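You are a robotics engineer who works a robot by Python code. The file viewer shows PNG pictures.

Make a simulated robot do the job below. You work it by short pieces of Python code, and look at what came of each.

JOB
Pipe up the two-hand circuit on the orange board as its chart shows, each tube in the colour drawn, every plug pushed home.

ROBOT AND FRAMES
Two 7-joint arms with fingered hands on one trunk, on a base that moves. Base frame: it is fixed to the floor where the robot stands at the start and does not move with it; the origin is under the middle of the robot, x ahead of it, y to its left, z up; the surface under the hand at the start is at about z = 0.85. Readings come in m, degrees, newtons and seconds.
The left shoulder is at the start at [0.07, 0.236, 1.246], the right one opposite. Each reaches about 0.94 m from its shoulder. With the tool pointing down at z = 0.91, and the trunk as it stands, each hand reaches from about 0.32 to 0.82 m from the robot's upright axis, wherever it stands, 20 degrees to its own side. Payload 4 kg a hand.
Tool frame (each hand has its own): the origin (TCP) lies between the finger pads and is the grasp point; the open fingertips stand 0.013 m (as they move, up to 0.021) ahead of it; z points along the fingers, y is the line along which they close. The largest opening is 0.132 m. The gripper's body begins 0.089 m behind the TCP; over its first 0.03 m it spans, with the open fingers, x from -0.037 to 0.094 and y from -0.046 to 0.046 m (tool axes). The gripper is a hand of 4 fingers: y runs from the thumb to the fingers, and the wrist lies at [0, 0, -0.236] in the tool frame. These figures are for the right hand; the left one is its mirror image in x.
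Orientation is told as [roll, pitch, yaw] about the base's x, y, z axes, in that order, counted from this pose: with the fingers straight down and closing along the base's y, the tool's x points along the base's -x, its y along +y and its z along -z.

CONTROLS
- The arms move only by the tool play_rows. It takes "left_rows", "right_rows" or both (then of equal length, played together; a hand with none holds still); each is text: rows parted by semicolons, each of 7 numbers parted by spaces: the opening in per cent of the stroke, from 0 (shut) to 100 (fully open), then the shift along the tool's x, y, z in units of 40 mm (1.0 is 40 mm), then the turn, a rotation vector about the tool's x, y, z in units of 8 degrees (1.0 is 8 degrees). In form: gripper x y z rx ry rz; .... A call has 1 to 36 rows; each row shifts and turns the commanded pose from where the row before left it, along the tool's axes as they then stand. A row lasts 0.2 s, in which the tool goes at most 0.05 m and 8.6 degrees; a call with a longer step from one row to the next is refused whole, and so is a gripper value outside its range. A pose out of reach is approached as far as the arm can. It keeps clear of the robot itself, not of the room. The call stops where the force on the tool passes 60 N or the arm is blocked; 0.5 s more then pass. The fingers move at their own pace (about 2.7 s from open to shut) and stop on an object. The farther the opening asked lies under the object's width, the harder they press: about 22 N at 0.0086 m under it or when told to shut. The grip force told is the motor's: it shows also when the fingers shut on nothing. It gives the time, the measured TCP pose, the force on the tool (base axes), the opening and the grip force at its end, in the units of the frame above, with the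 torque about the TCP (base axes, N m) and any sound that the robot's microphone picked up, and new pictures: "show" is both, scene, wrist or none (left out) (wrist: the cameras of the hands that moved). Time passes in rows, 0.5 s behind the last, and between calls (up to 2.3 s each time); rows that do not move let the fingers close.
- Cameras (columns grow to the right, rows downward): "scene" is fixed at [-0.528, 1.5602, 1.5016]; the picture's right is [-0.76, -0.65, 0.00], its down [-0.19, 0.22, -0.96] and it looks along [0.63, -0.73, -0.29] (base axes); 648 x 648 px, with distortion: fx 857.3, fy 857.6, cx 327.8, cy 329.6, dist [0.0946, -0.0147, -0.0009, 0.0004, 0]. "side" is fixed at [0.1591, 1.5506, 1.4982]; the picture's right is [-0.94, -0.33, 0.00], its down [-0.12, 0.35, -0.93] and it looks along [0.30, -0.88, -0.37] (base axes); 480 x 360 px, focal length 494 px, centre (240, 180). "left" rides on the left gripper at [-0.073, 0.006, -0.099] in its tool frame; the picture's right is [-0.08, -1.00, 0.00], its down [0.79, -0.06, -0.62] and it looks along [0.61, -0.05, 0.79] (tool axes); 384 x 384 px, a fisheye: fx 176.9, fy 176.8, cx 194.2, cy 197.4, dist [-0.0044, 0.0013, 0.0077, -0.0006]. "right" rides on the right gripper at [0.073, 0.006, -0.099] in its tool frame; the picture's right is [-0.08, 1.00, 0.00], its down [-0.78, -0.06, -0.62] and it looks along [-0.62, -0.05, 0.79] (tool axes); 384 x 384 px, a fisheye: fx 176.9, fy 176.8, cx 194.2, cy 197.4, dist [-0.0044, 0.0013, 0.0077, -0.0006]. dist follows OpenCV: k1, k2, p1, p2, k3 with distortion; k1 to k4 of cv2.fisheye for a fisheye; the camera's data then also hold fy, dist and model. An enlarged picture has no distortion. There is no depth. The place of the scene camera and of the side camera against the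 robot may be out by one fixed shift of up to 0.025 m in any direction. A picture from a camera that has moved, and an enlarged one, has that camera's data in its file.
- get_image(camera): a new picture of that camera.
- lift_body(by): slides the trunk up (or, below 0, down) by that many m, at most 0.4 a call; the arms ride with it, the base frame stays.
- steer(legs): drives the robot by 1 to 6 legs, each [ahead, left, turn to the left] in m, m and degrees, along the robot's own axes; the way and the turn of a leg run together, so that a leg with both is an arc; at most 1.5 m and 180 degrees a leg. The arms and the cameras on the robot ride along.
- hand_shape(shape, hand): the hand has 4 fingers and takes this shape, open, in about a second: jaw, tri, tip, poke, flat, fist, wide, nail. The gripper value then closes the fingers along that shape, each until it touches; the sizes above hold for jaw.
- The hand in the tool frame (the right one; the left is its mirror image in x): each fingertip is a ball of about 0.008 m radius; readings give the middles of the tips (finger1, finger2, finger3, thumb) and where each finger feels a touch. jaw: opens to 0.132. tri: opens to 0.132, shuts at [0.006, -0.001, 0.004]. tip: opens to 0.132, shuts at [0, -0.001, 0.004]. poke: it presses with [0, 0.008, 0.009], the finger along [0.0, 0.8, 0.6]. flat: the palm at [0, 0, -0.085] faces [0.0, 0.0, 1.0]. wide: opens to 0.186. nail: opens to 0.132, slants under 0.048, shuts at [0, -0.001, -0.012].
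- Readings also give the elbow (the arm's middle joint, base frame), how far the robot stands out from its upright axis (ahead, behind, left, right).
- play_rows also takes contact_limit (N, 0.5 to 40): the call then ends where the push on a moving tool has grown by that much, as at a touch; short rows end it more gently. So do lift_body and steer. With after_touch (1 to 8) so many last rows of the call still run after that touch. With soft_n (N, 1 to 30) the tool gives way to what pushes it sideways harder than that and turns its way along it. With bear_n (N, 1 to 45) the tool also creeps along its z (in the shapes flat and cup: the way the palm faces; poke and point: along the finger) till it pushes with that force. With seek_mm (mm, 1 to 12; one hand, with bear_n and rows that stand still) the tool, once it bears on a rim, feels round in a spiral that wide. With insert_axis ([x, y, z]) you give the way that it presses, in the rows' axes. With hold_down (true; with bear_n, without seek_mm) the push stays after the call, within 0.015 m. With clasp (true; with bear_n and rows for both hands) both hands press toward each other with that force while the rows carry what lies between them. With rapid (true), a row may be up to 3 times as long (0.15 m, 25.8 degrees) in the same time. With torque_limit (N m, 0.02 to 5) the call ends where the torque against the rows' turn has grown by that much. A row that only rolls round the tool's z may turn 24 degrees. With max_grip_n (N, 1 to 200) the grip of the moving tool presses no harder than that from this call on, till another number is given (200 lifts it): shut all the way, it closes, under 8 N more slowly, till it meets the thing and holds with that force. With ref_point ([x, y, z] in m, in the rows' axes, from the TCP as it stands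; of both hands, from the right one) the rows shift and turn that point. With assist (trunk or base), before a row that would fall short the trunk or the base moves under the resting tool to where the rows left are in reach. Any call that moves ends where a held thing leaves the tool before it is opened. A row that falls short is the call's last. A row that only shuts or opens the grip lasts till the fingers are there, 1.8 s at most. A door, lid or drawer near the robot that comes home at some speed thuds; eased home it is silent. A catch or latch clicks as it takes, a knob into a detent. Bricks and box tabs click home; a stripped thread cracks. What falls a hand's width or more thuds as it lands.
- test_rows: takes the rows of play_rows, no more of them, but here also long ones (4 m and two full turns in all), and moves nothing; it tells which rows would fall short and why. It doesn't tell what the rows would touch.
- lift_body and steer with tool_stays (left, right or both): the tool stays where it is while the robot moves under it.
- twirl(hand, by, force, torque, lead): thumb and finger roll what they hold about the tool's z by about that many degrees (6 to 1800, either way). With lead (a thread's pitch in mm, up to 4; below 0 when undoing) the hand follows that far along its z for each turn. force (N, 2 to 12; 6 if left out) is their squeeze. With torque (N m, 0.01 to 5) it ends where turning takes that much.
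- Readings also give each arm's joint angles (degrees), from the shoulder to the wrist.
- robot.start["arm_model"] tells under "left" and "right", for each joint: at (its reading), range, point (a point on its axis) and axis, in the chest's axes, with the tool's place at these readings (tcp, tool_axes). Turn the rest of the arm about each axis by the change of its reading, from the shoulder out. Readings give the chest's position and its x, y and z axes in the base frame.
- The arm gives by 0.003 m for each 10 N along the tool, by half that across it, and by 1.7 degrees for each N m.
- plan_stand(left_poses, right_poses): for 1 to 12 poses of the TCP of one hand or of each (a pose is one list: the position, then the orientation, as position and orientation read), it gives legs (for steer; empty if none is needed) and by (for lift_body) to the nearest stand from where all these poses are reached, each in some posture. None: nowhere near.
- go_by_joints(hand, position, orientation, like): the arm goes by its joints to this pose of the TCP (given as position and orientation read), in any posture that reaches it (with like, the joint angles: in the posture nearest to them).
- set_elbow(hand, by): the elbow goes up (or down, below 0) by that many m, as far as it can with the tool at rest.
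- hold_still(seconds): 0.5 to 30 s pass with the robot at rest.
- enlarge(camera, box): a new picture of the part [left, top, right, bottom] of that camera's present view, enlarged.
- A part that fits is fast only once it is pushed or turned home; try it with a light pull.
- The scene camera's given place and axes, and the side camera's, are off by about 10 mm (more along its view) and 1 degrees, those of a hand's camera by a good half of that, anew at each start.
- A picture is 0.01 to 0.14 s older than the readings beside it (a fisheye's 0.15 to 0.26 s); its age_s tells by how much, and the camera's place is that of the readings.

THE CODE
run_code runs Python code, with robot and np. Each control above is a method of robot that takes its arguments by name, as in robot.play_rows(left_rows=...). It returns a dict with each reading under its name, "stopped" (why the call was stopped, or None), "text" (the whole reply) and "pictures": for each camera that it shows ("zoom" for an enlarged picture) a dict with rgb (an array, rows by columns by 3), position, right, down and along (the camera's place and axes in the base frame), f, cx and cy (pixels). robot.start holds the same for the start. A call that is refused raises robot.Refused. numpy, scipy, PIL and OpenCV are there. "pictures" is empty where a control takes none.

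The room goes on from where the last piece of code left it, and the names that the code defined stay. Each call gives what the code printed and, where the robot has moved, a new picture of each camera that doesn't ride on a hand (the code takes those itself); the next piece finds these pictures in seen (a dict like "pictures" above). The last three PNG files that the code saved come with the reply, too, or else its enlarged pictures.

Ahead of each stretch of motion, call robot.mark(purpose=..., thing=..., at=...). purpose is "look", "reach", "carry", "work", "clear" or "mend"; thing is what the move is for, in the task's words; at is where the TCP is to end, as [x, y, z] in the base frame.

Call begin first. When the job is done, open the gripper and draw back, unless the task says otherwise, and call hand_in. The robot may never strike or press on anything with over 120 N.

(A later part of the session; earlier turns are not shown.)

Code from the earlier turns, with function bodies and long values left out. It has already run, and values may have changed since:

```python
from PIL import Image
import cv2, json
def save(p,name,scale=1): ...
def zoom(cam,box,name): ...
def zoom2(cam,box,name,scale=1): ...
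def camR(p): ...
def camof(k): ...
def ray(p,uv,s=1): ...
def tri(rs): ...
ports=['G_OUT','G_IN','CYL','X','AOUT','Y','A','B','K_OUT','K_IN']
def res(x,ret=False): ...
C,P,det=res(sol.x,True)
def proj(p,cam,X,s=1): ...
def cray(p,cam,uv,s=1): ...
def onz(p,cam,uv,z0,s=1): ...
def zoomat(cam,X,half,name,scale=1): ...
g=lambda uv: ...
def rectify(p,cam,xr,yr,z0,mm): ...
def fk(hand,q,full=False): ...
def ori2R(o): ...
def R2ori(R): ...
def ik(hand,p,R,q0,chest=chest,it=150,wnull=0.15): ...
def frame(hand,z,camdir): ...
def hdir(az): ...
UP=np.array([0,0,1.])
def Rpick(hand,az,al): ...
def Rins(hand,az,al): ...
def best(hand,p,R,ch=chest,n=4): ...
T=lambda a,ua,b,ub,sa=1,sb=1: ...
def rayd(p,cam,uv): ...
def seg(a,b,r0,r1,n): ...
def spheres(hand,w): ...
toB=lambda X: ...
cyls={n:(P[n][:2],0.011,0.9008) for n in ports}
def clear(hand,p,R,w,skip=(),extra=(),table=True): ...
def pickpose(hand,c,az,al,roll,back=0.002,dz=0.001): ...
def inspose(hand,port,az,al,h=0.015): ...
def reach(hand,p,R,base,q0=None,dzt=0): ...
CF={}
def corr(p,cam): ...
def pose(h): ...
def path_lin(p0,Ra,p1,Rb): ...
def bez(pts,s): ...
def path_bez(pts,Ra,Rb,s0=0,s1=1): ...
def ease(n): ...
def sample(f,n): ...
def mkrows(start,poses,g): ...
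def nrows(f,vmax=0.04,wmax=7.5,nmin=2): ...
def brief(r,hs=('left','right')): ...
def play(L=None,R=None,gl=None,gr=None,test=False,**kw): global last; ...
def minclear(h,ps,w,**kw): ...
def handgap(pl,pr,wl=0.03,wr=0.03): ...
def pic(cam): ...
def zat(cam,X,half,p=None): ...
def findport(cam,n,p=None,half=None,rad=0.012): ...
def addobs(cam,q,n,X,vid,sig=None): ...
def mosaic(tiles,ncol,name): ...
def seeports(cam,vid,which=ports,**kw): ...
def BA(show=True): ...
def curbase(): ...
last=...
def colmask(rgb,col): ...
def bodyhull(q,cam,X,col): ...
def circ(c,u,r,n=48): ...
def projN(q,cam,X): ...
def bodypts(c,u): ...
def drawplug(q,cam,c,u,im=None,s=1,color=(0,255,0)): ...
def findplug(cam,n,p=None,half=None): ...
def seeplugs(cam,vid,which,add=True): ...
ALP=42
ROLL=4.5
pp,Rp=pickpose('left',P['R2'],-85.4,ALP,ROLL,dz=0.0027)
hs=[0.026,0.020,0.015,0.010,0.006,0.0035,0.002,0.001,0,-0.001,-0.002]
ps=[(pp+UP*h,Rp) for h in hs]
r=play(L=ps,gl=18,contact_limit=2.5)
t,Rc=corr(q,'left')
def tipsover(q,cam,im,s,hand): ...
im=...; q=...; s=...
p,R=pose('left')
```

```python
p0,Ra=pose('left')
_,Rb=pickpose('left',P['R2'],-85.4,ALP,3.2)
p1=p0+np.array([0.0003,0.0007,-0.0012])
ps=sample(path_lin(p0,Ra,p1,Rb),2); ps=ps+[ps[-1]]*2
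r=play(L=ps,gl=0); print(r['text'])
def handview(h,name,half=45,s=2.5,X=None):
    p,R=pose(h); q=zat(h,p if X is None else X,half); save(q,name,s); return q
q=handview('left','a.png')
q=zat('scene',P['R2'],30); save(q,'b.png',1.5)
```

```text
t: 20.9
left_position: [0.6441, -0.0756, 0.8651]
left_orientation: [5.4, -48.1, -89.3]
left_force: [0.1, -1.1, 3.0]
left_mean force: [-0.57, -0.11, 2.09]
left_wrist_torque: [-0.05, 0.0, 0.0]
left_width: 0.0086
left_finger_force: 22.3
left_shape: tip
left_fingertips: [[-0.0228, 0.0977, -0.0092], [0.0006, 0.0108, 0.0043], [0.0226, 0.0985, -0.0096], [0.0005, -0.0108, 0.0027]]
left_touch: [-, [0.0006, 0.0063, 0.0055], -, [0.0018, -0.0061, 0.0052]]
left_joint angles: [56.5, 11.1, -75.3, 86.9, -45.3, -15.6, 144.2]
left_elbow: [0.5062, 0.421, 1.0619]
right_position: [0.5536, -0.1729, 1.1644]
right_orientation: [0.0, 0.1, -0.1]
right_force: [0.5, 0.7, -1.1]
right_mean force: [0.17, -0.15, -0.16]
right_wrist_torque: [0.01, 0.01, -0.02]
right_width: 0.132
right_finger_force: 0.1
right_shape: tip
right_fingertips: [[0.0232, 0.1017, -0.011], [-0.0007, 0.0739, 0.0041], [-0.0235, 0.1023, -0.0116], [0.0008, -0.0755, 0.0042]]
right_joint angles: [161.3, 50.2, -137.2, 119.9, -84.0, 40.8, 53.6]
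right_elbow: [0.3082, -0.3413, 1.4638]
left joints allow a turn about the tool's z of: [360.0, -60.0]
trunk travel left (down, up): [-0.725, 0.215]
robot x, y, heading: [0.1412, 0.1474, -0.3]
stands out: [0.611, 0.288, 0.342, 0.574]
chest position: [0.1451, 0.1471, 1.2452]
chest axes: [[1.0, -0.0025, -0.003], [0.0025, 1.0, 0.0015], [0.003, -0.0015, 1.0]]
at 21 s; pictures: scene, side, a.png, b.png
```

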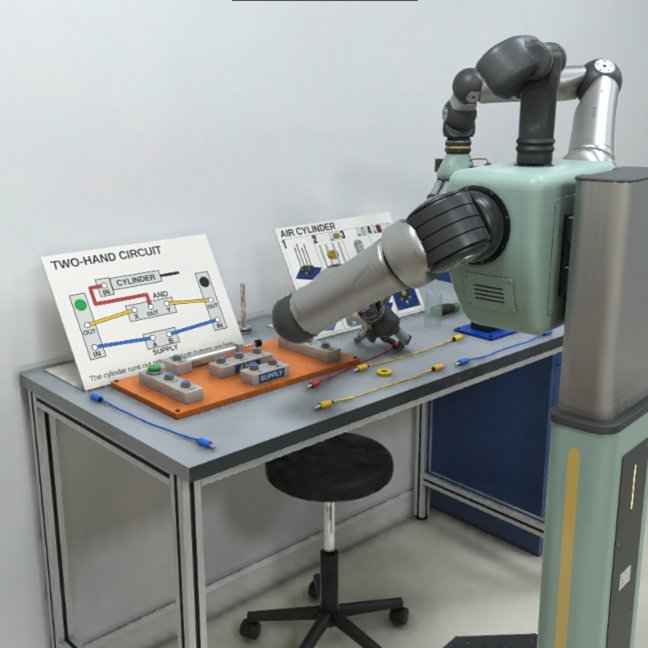

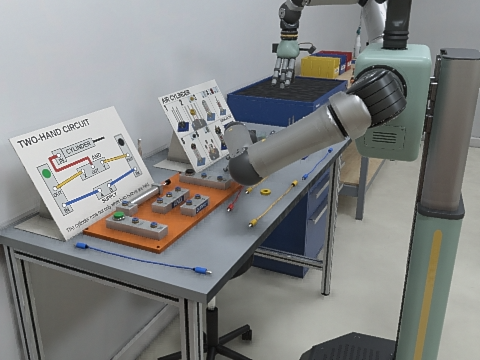

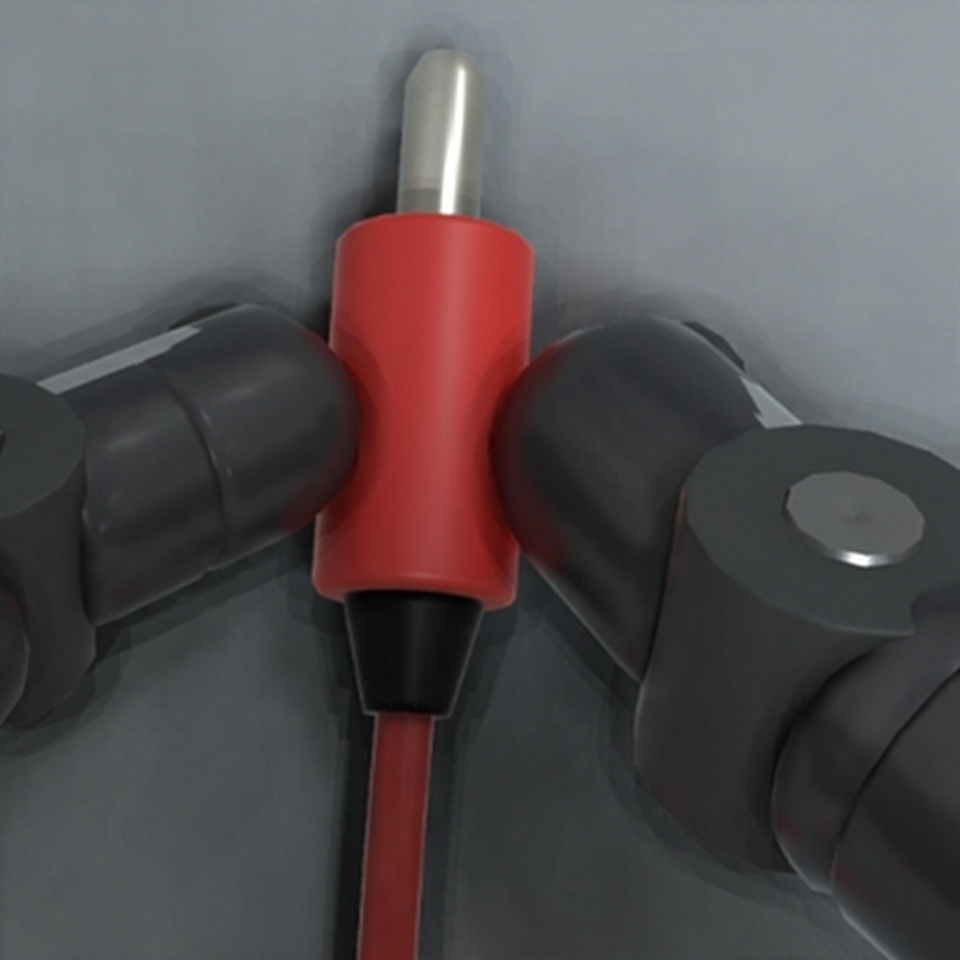

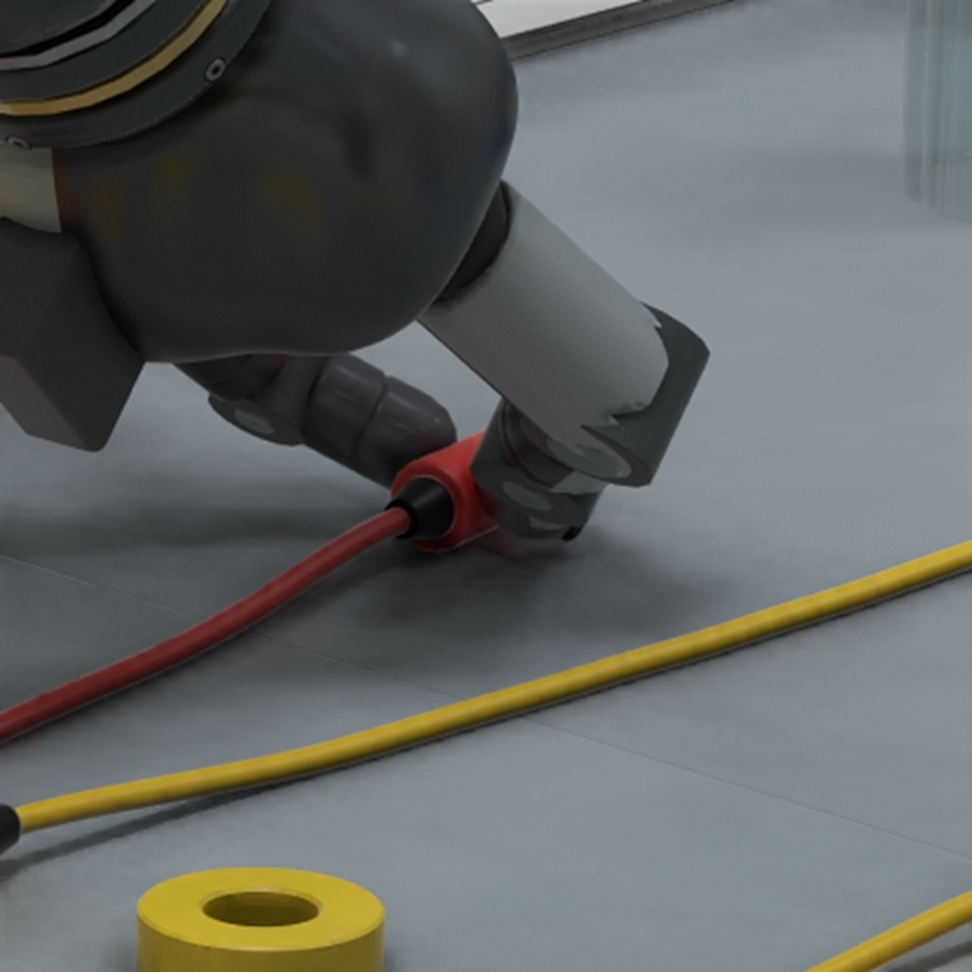

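```python
def intool(h,c,u):
    p,R=pose(h); return R.T@(c-p),R.T@u
HELD={}
HELD['left']=intool('left',P['R2'],hdir(-85.4)); print(HELD)
p0,Ra=pose('left')
robot.mark(purpose='carry',thing='red tube',at=[0.63,0.2,1.2])
ps=[(p0+np.array([0,y,h]),Ra) for y,h in ((0,0.003),(0,0.010),(0.001,0.022),(0.003,0.038),(0.006,0.05))]
r=play(L=ps,gl=0); brief(r,['left']); print(r['left_touch'],r['left_fingertips'])
def showheld(h,cam,name,half,s):
    p,R=pose(h); c=p+R@HELD[h][0]; u=R@HELD[h][1]; q=zat(cam,c,half); Image.fromarray(drawplug(q,cam,c,u,s=s)).save(name); return q
q1=showheld('left','left','a.png',45,2.5); q2=showheld('left','right','b.png',22,2.5); q3=showheld('left','scene','c.png',40,1.5)
```

```text
{'left': (array([-0.0005, -0.0012,  0.0065]), array([-0.6663, -0.0022,  0.7457]))}
stopped: None t 22.5 {}
left ('position', [0.6443, -0.0711, 0.9151]) ('orientation', [5.5, -48.1, -89.3]) ('force', [-0.9, -0.5, -1.1]) ('width', 0.008) ('finger_force', 9.8) ('joint angles', [59.6, 11.9, -71.5, 91.8, -51.4, -16.6, 150.2])
[None, [0.0008, 0.0068, 0.0061], None, [0.0022, -0.0054, 0.0051]] [[-0.0224, 0.0778, 0.0029], [0.0, 0.0117, 0.0044], [0.0223, 0.0786, 0.004], [0.0005, -0.0108, 0.0027]]
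at 23 s; pictures: scene, side, a.png, b.png, c.png
```

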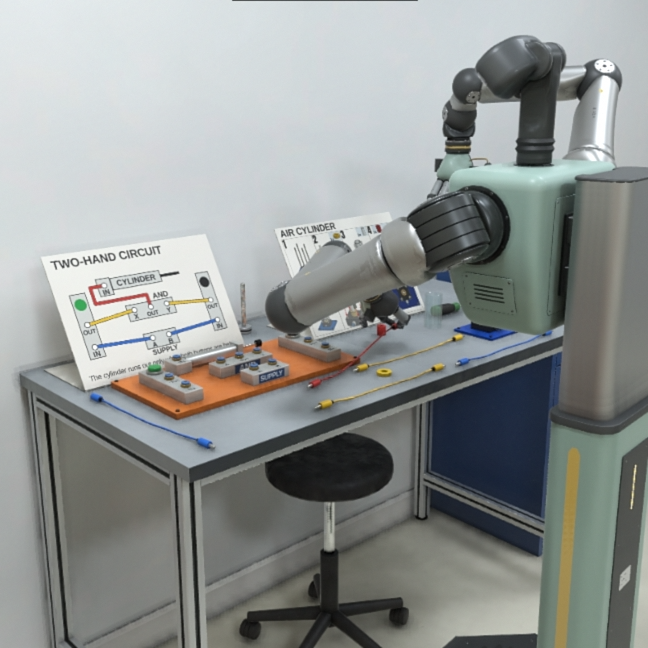

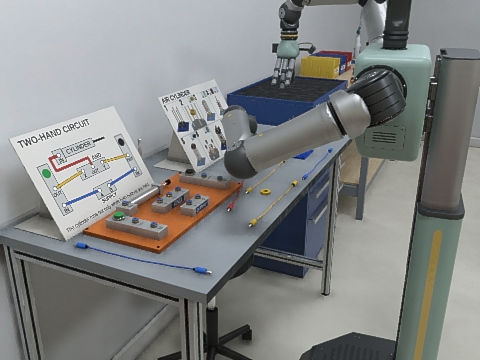

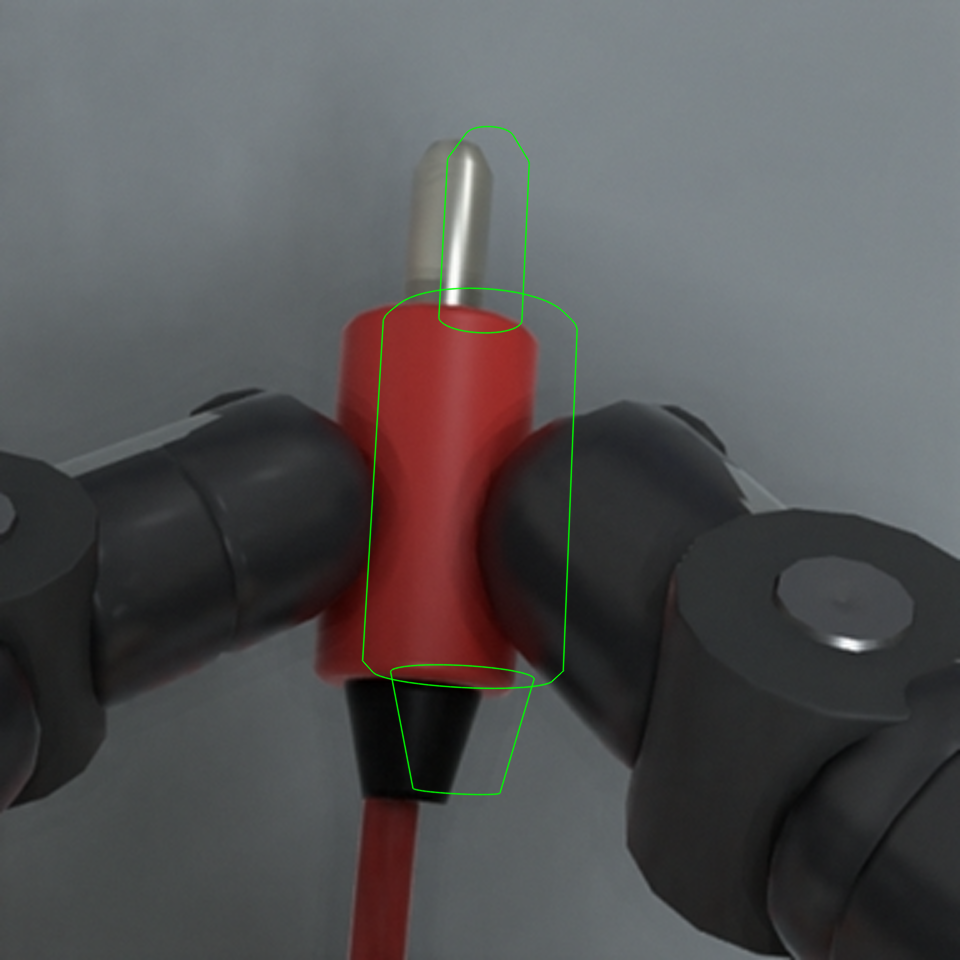

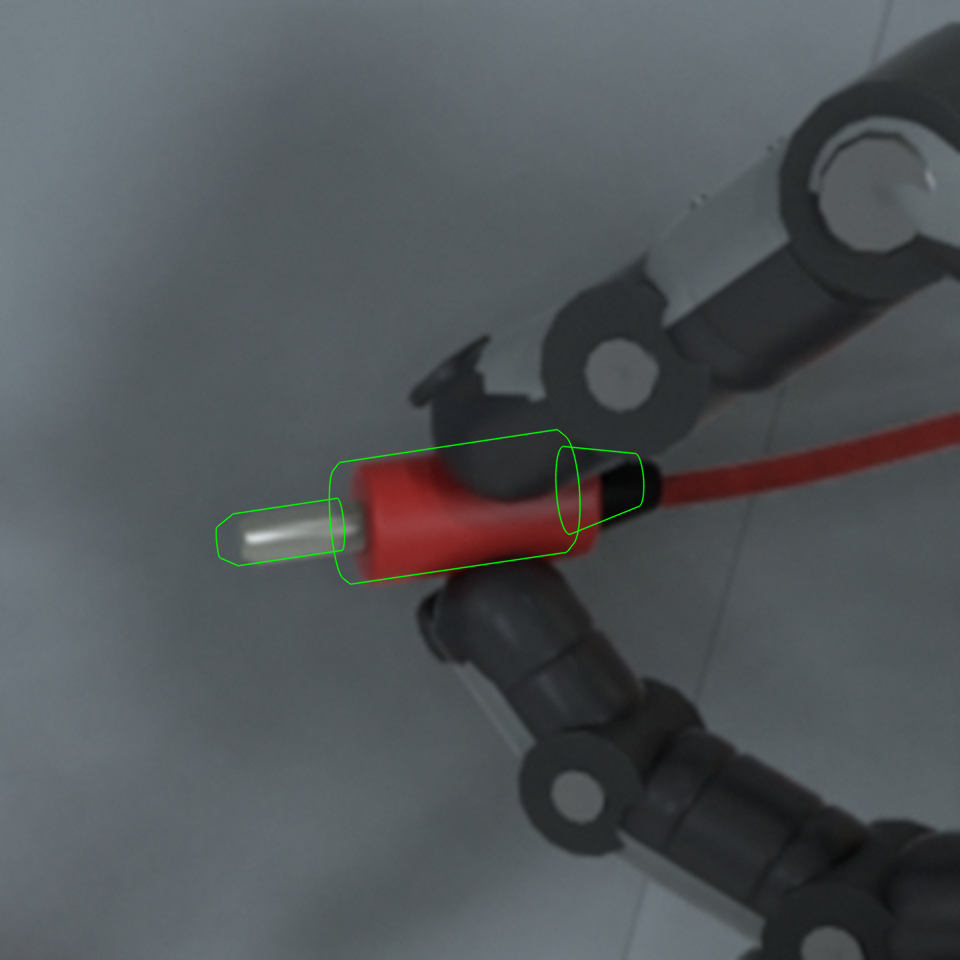

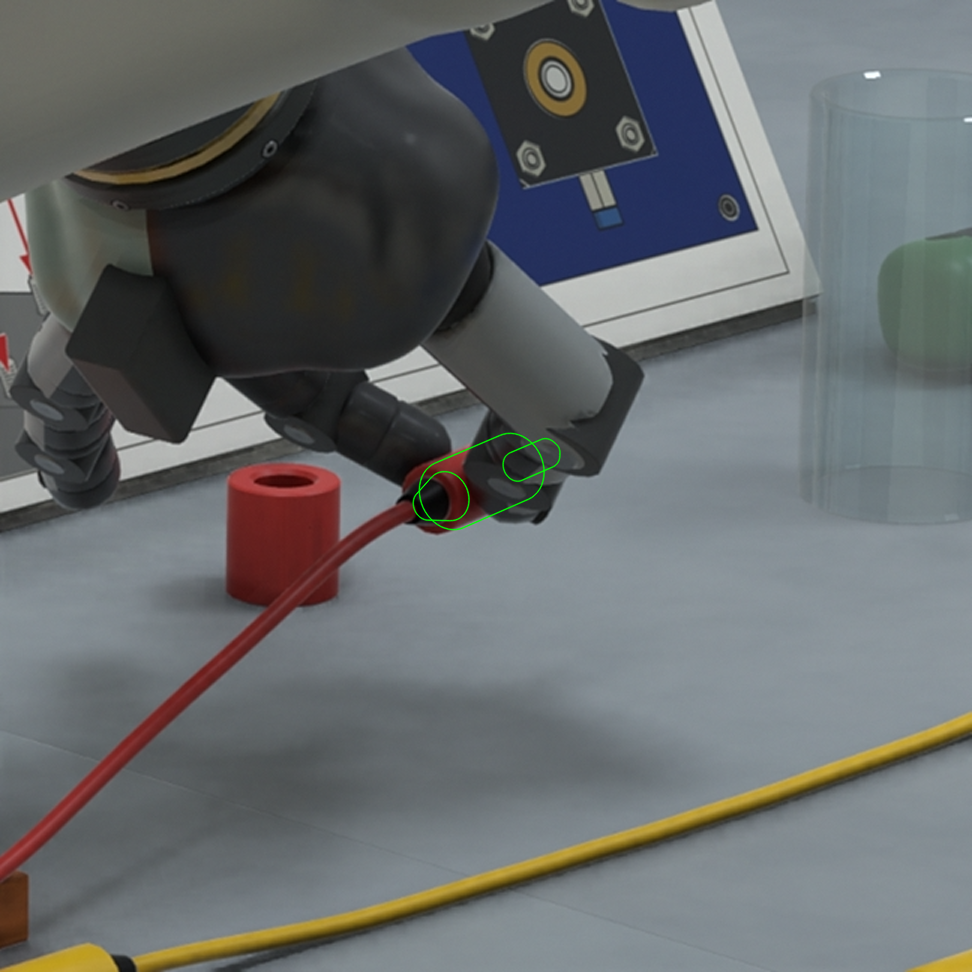

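```python
p,R=pose('left'); q=zat('left',p+R@np.array([0,0,-0.02]),110); save(q,'a.png',2.5); qk=q
r=robot.get_image(camera='left'); print(r.keys())
print(robot.test_rows(left_rows='0 0 0 0 0 0 0')['text'])
```

```text
dict_keys(['stopped', 'text', 'taken', 'pictures'])
every row is in reach
left fingertips at the last pose, as now bent (base frame): [[0.722, -0.08, 0.935], [0.657, -0.072, 0.913], [0.723, -0.05, 0.9], [0.633, -0.073, 0.913]]
at 23 s; pictures: scene, side, a.png
```

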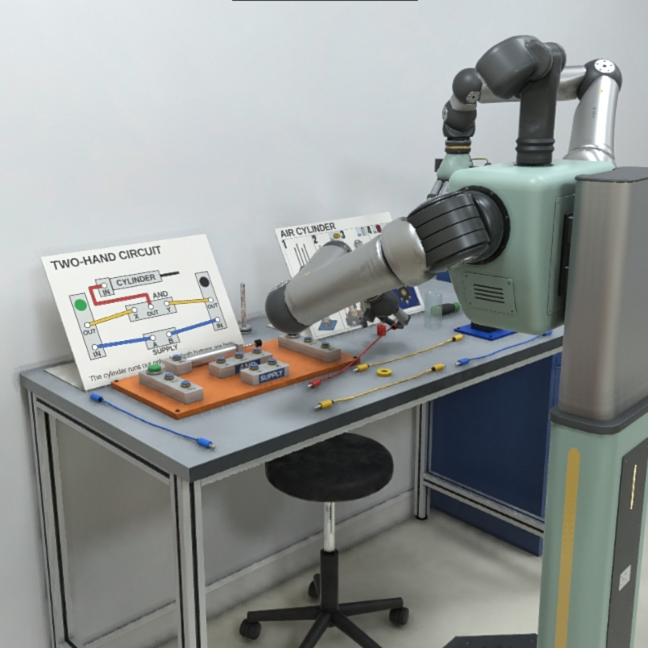

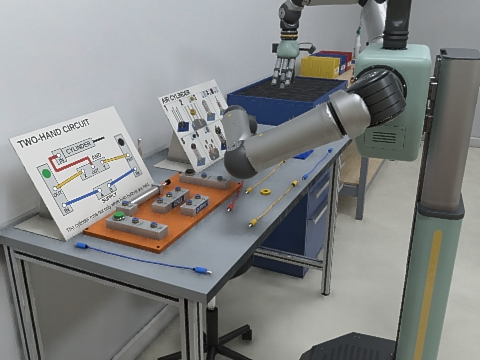

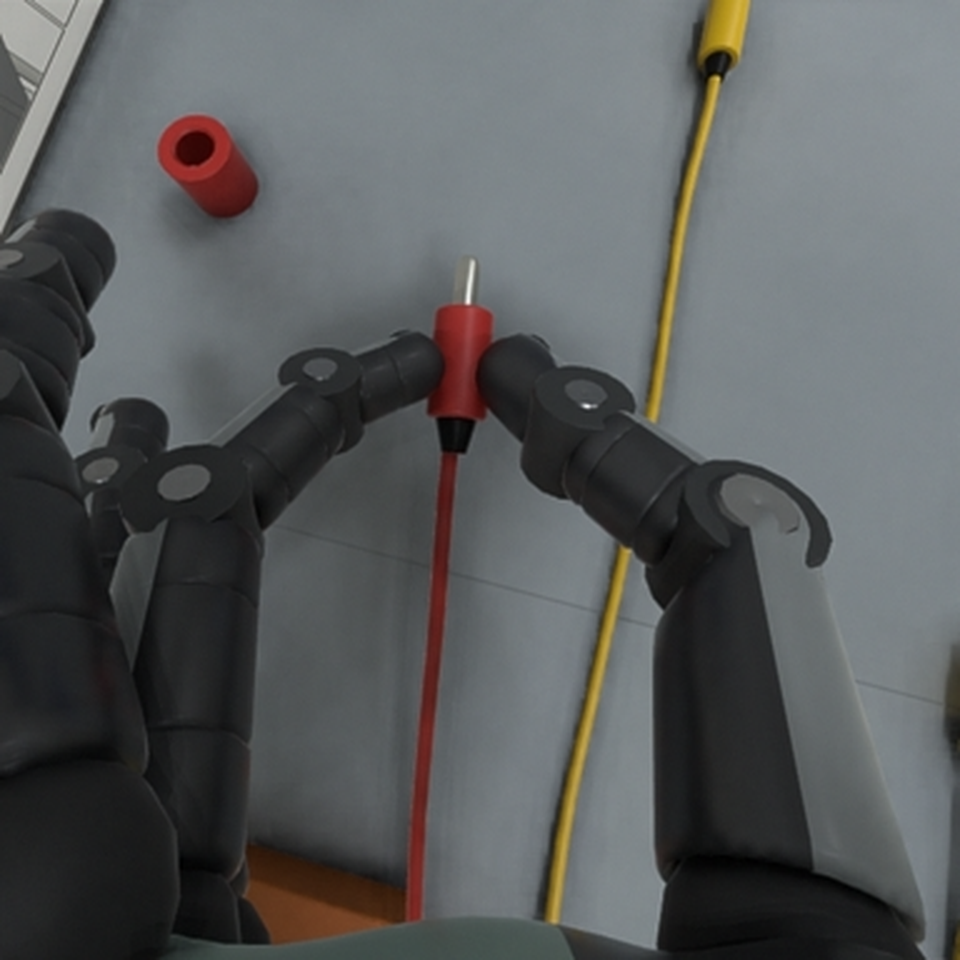

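```python
p,R=pose('left')
for nm,uv,x in (('fDIP',(320,369),-0.011),('fPIP',(184,483),-0.0115),('tDIP',(586,394),-0.012),('tPIP',(758,502),-0.013)):
    t,d=cray(qk,'left',uv,2.5); t=R.T@(t-p); d=R.T@d; print(nm,t+d*(x-t[0])/d[0])
IDLE={'left':None,'right':None}
def spheres(hand,w):
    S=[];lab=[]
    e=max(w-0.008,0)/2
    for tip,dip,pip,base,rr in (((0,0.0115+e,0.0045),(0,0.029+0.9*e,-0.004-0.1*e),(0,0.046+0.6*e,-0.037),(0,0.03,-0.085),0.0),((0,-0.011-e,0.003),(0,-0.022-0.9*e,-0.010),(0,-0.043-0.6*e,-0.038),(0,-0.03,-0.085),0.0012)):
        a=[np.r_[tip,0.0085+rr]]; S+=a; lab+=['tip']
        a=seg(dip,pip,0.012+rr,0.013+rr,4)+seg(pip,base,0.012+rr,0.012+rr,4); S+=a; lab+=['act']*len(a)
    for x in (0.023,-0.023):
        a=seg((x,0.03,-0.085),(x,0.085,-0.027),0.012,0.012,7)+[np.r_[x,0.101,-0.0105,0.0085]]; S+=a; lab+=['idle']*len(a)
        a=seg((x,0.062,-0.045),(x,0.075,-0.018),0.012,0.012,3)+[np.r_[x,0.078,0.003,0.0085]]; S+=a; lab+=['idle2']*len(a)
    for x in (-0.02,0.02):
        for y in (-0.026,0,0.026):
            for zz in (-0.103,-0.125): S.append(np.r_[x,y,zz,0.021]); lab.append('palm')
    S+=[np.r_[0.08,0.006,-0.108,0.019],np.r_[0.088,0.006,-0.12,0.019],np.r_[0.055,0.006,-0.112,0.01]]; lab+=['cam']*3
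    S+=[np.r_[-0.045,0.005,-0.11,0.017],np.r_[-0.045,0.005,-0.128,0.017]]; lab+=['back']*2
    a=seg((0,0,-0.15),(0,0,-0.236),0.035,0.047,4); S+=a; lab+=['wrist']*4
    S=np.array(S)
    if hand=='left': S[:,0]*=-1
    return S,np.array(lab)
zt=0.852
for k in list(cyls):
    if k in ports: cyls[k]=(P[k][:2],0.011,0.902)
p0,Ra=pose('left'); pr0,Rr0=pose('right')
top=np.array([0.625,0.20,1.245]); Rtop=Rpick('left',-103,28)
fL=path_bez([p0,p0+[0,0.03,0.13],[0.63,0.19,1.10],[0.625,0.20,1.14],top],Ra,Rtop)
preR=np.array([0.545,0.235,0.965]); RpreR=Rins('right',18,37)
fR0=path_bez([pr0,[0.50,-0.12,1.06],[0.50,0.1,0.97],preR],Rr0,RpreR)
fR=lambda s:fR0(np.clip((s-0.12)/0.88,0,1)**1.2)
n=22; PL=sample(fL,n); PR=sample(fR,n)
print([round(float(np.linalg.norm(p-[0.619,0.236,0.86])),3) for p,_ in PL])
print(min(handgap(a,b,0.01,0.1) for a,b in zip(PL,PR)),minclear('right',PR,0.1),minclear('left',PL,0.01))
print(nrows(fL),nrows(fR))
print(play(L=PL,R=PR,gl=0,gr=30,test=True))
```

```text
fDIP [-0.011   0.0296 -0.0148]
fPIP [-0.0115  0.0428 -0.0452]
tDIP [-0.012  -0.0208 -0.0188]
tPIP [-0.013  -0.042  -0.0443]
[0.312, 0.311, 0.307, 0.302, 0.295, 0.286, 0.276, 0.268, 0.262, 0.26, 0.262, 0.268, 0.277, 0.288, 0.302, 0.316, 0.33, 0.345, 0.359, 0.371, 0.38, 0.387]
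(80, 'cam', 'idle') (np.float64(88.3), 'table', 'idle2', 21) (np.float64(48.4), 'table', 'idle2', 0)
18 22
right hand would fall short: row 11, 12, 13, 14, 15, 16, 17, 18 (row 11: joint 4, 5 at its end (1 is at the shoulder); short by 0.036 m and 3.0 degrees; another posture of the arm reaches the last pose; with assist the robot looks for a place from which the rows are in reach)
left fingertips at the last pose, as now bent (base frame): [[0.699, 0.172, 1.264], [0.637, 0.195, 1.243], [0.705, 0.191, 1.223], [0.614, 0.202, 1.244]]
right fingertips at the last pose, as now bent (base frame): [[0.49, 0.325, 0.961], [0.525, 0.307, 0.962], [0.525, 0.336, 0.989], [0.571, 0.164, 0.963]]
at 23 s; pictures: scene, side
```

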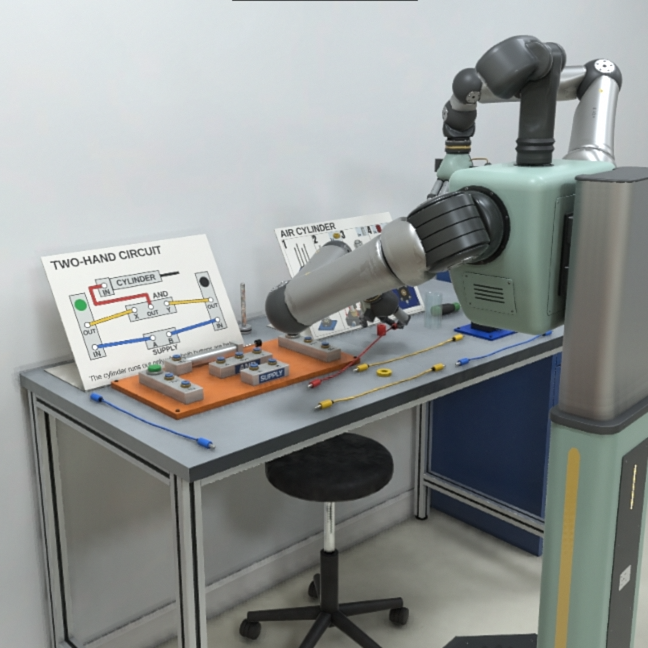

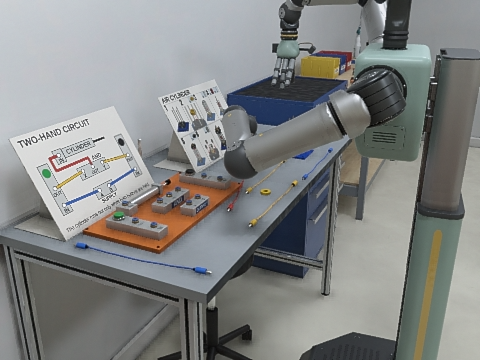

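```python
top=np.array([0.64,0.20,1.245])
fL=path_bez([p0,p0+[0,0.03,0.13],[0.63,0.19,1.10],[0.63,0.20,1.14],top],Ra,Rtop)
preR=np.array([0.57,0.235,0.96]); RpreR=Rins('right',22,37)
fR0=path_bez([pr0,[0.56,-0.16,1.0],[0.56,0.05,0.95],preR],Rr0,RpreR,0.25,1)
fR=lambda s:fR0(np.clip((s-0.12)/0.88,0,1)**1.2)
n=24; PL=sample(fL,n); PR=sample(fR,n)
print(min(handgap(a,b,0.01,0.1) for a,b in zip(PL,PR)),minclear('right',PR,0.1),minclear('left',PL,0.01))
print(nrows(fL),nrows(fR))
print(play(L=PL,R=PR,gl=0,gr=30,test=True))
def follow(h,ps,base=None):
    q=np.array(last[h+'_joint angles']); out=[]
    for p,R in ps:
        m,q=reach(h,p,R,base or curbase(),q0=q); out.append(int(m))
    return out,q.round(0)
print(follow('right',PR)); print(follow('left',PL))
```

```text
(79, 'cam', 'idle') (np.float64(82.5), 'table', 'idle2', 21) (np.float64(47.6), 'table', 'idle2', 0)
18 22
every row is in reach
left fingertips at the last pose, as now bent (base frame): [[0.714, 0.172, 1.264], [0.652, 0.195, 1.243], [0.72, 0.191, 1.223], [0.629, 0.202, 1.244]]
right fingertips at the last pose, as now bent (base frame): [[0.509, 0.321, 0.956], [0.545, 0.306, 0.957], [0.543, 0.335, 0.984], [0.601, 0.166, 0.958]]
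([1, 1, 1, 1, 1, 1, 1, 1, 1, 3, 5, 7, 10, 9, 7, 5, 5, 5, 7, 10, 12, 15, 16, 16], array([ 113.,   -5., -112.,  125.,  -68.,  -29.,  107.]))
([23, 20, 20, 19, 19, 19, 17, 15, 14, 14, 14, 15, 15, 16, 17, 17, 18, 18, 18, 18, 18, 19, 19, 19], array([ 94.,  48., -66.,  97., -64.,  50., 153.]))
at 23 s; pictures: scene, side
```

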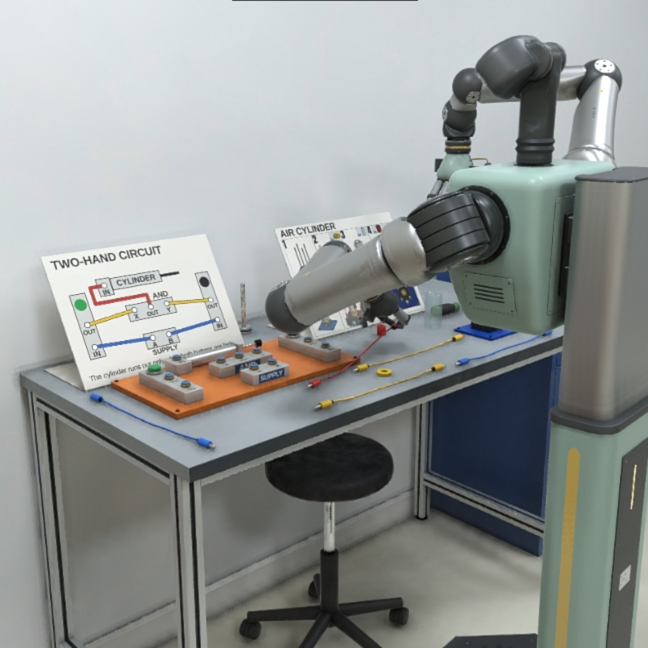

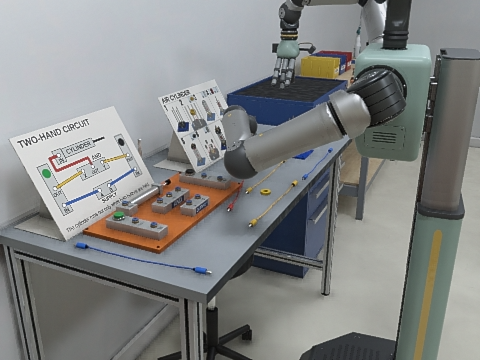

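```python
robot.mark(purpose='carry',thing='red tube (lift it so the other plug hangs for the right hand)',at=top.tolist())
r=play(L=PL,R=PR,gl=0,gr=np.linspace(100,30,14).tolist()[1:]+[30]*11); brief(r); print(r['left_touch'],r['left_fingertips'])
save(pic('right'),'a.png',2); save(pic('left'),'b.png',2)
q=zoom2('scene',[230,130,430,390],'c.png',1.5)
```

```text
stopped: None t 28.5 {}
left ('position', [0.6408, 0.2017, 1.2462]) ('orientation', [-0.5, -62.2, -102.4]) ('force', [0.0, 0.7, -0.5]) ('width', 0.0084) ('finger_force', 9.9) ('joint angles', [88.2, 46.0, -56.3, 97.6, -71.1, 46.2, 151.8])
right ('position', [0.5714, 0.2354, 0.96]) ('orientation', [-0.1, -37.2, 21.8]) ('force', [-0.3, 0.5, 1.2]) ('width', 0.0394) ('finger_force', 0.0) ('joint angles', [116.9, -7.1, -114.0, 126.6, -65.4, -28.9, 110.7])
[None, [0.0019, 0.0071, 0.0063], None, [0.0023, -0.0061, 0.0058]] [[-0.0224, 0.0778, 0.0029], [-0.0006, 0.0112, 0.0041], [0.023, 0.0787, 0.0043], [0.0005, -0.0108, 0.0027]]
at 31 s; pictures: scene, side, a.png, b.png, c.png
```

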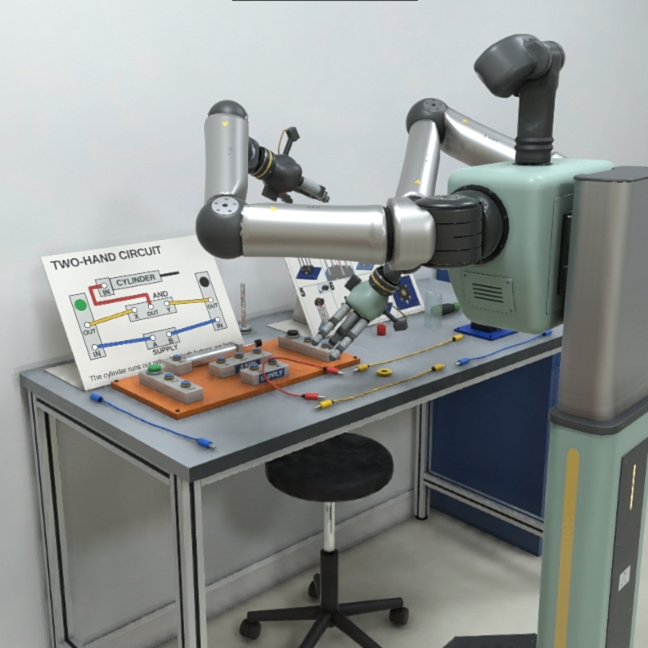

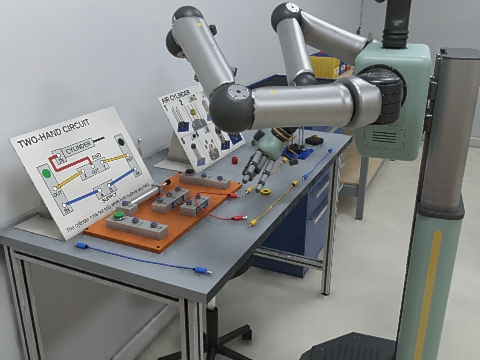

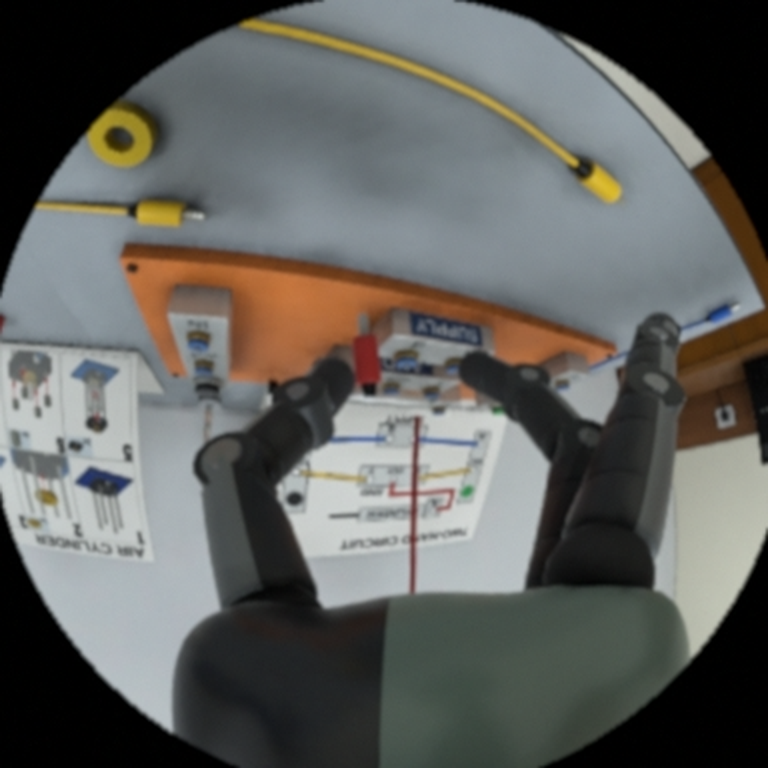

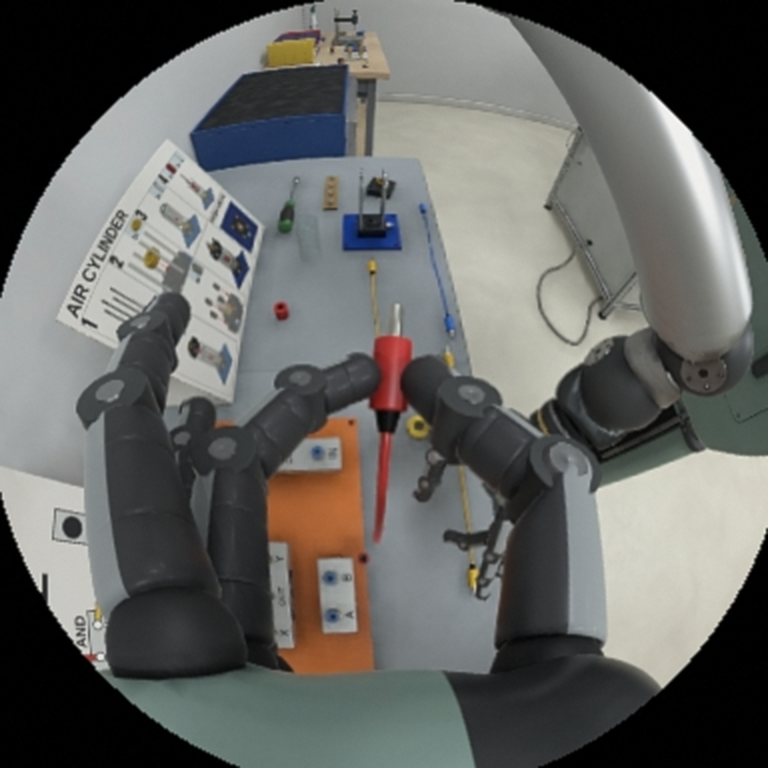

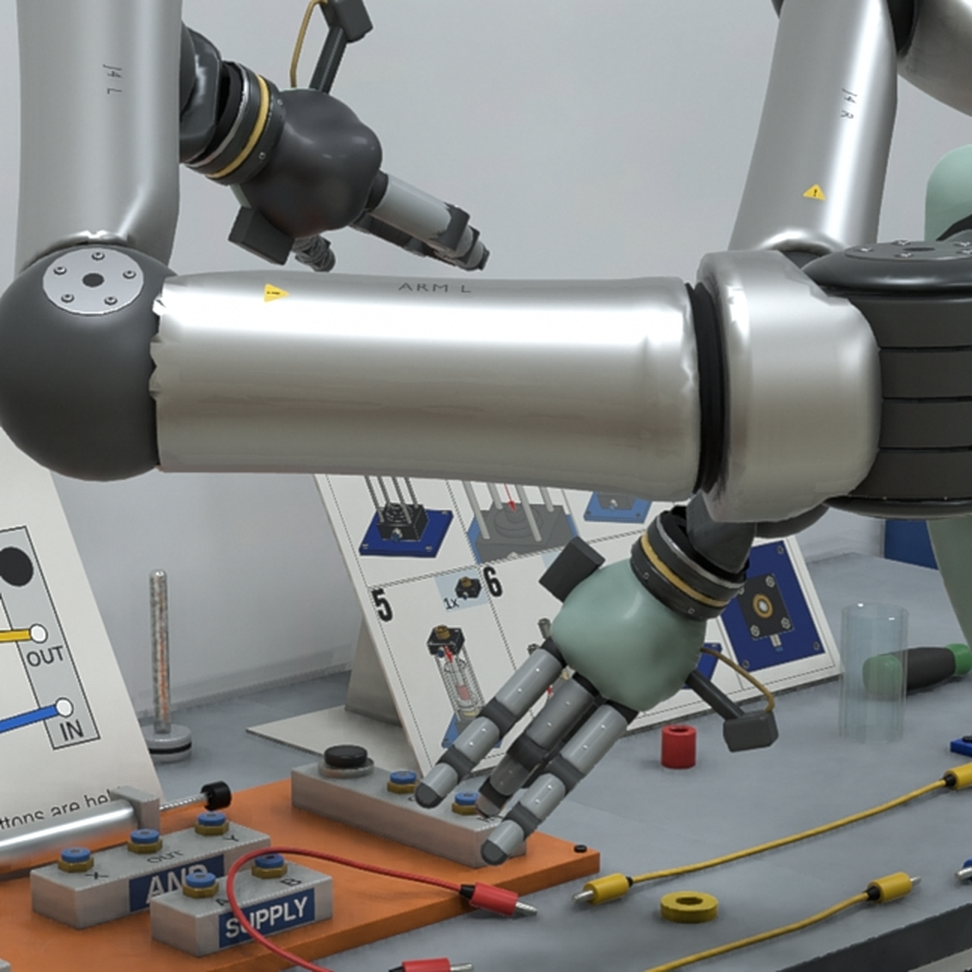

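```python
save(pic('right'),'a.png',2); save(pic('left'),'b.png',2)
q=zoom2('scene',[235,320,375,440],'c.png',1.5)
print(robot.test_rows(left_rows='0 0 0 0 0 0 0')['text'])
```

```text
every row is in reach
left fingertips at the last pose, as now bent (base frame): [[0.725, 0.174, 1.266], [0.645, 0.198, 1.243], [0.73, 0.195, 1.225], [0.635, 0.202, 1.244]]
at 31 s; pictures: scene, side, a.png, b.png, c.png
```

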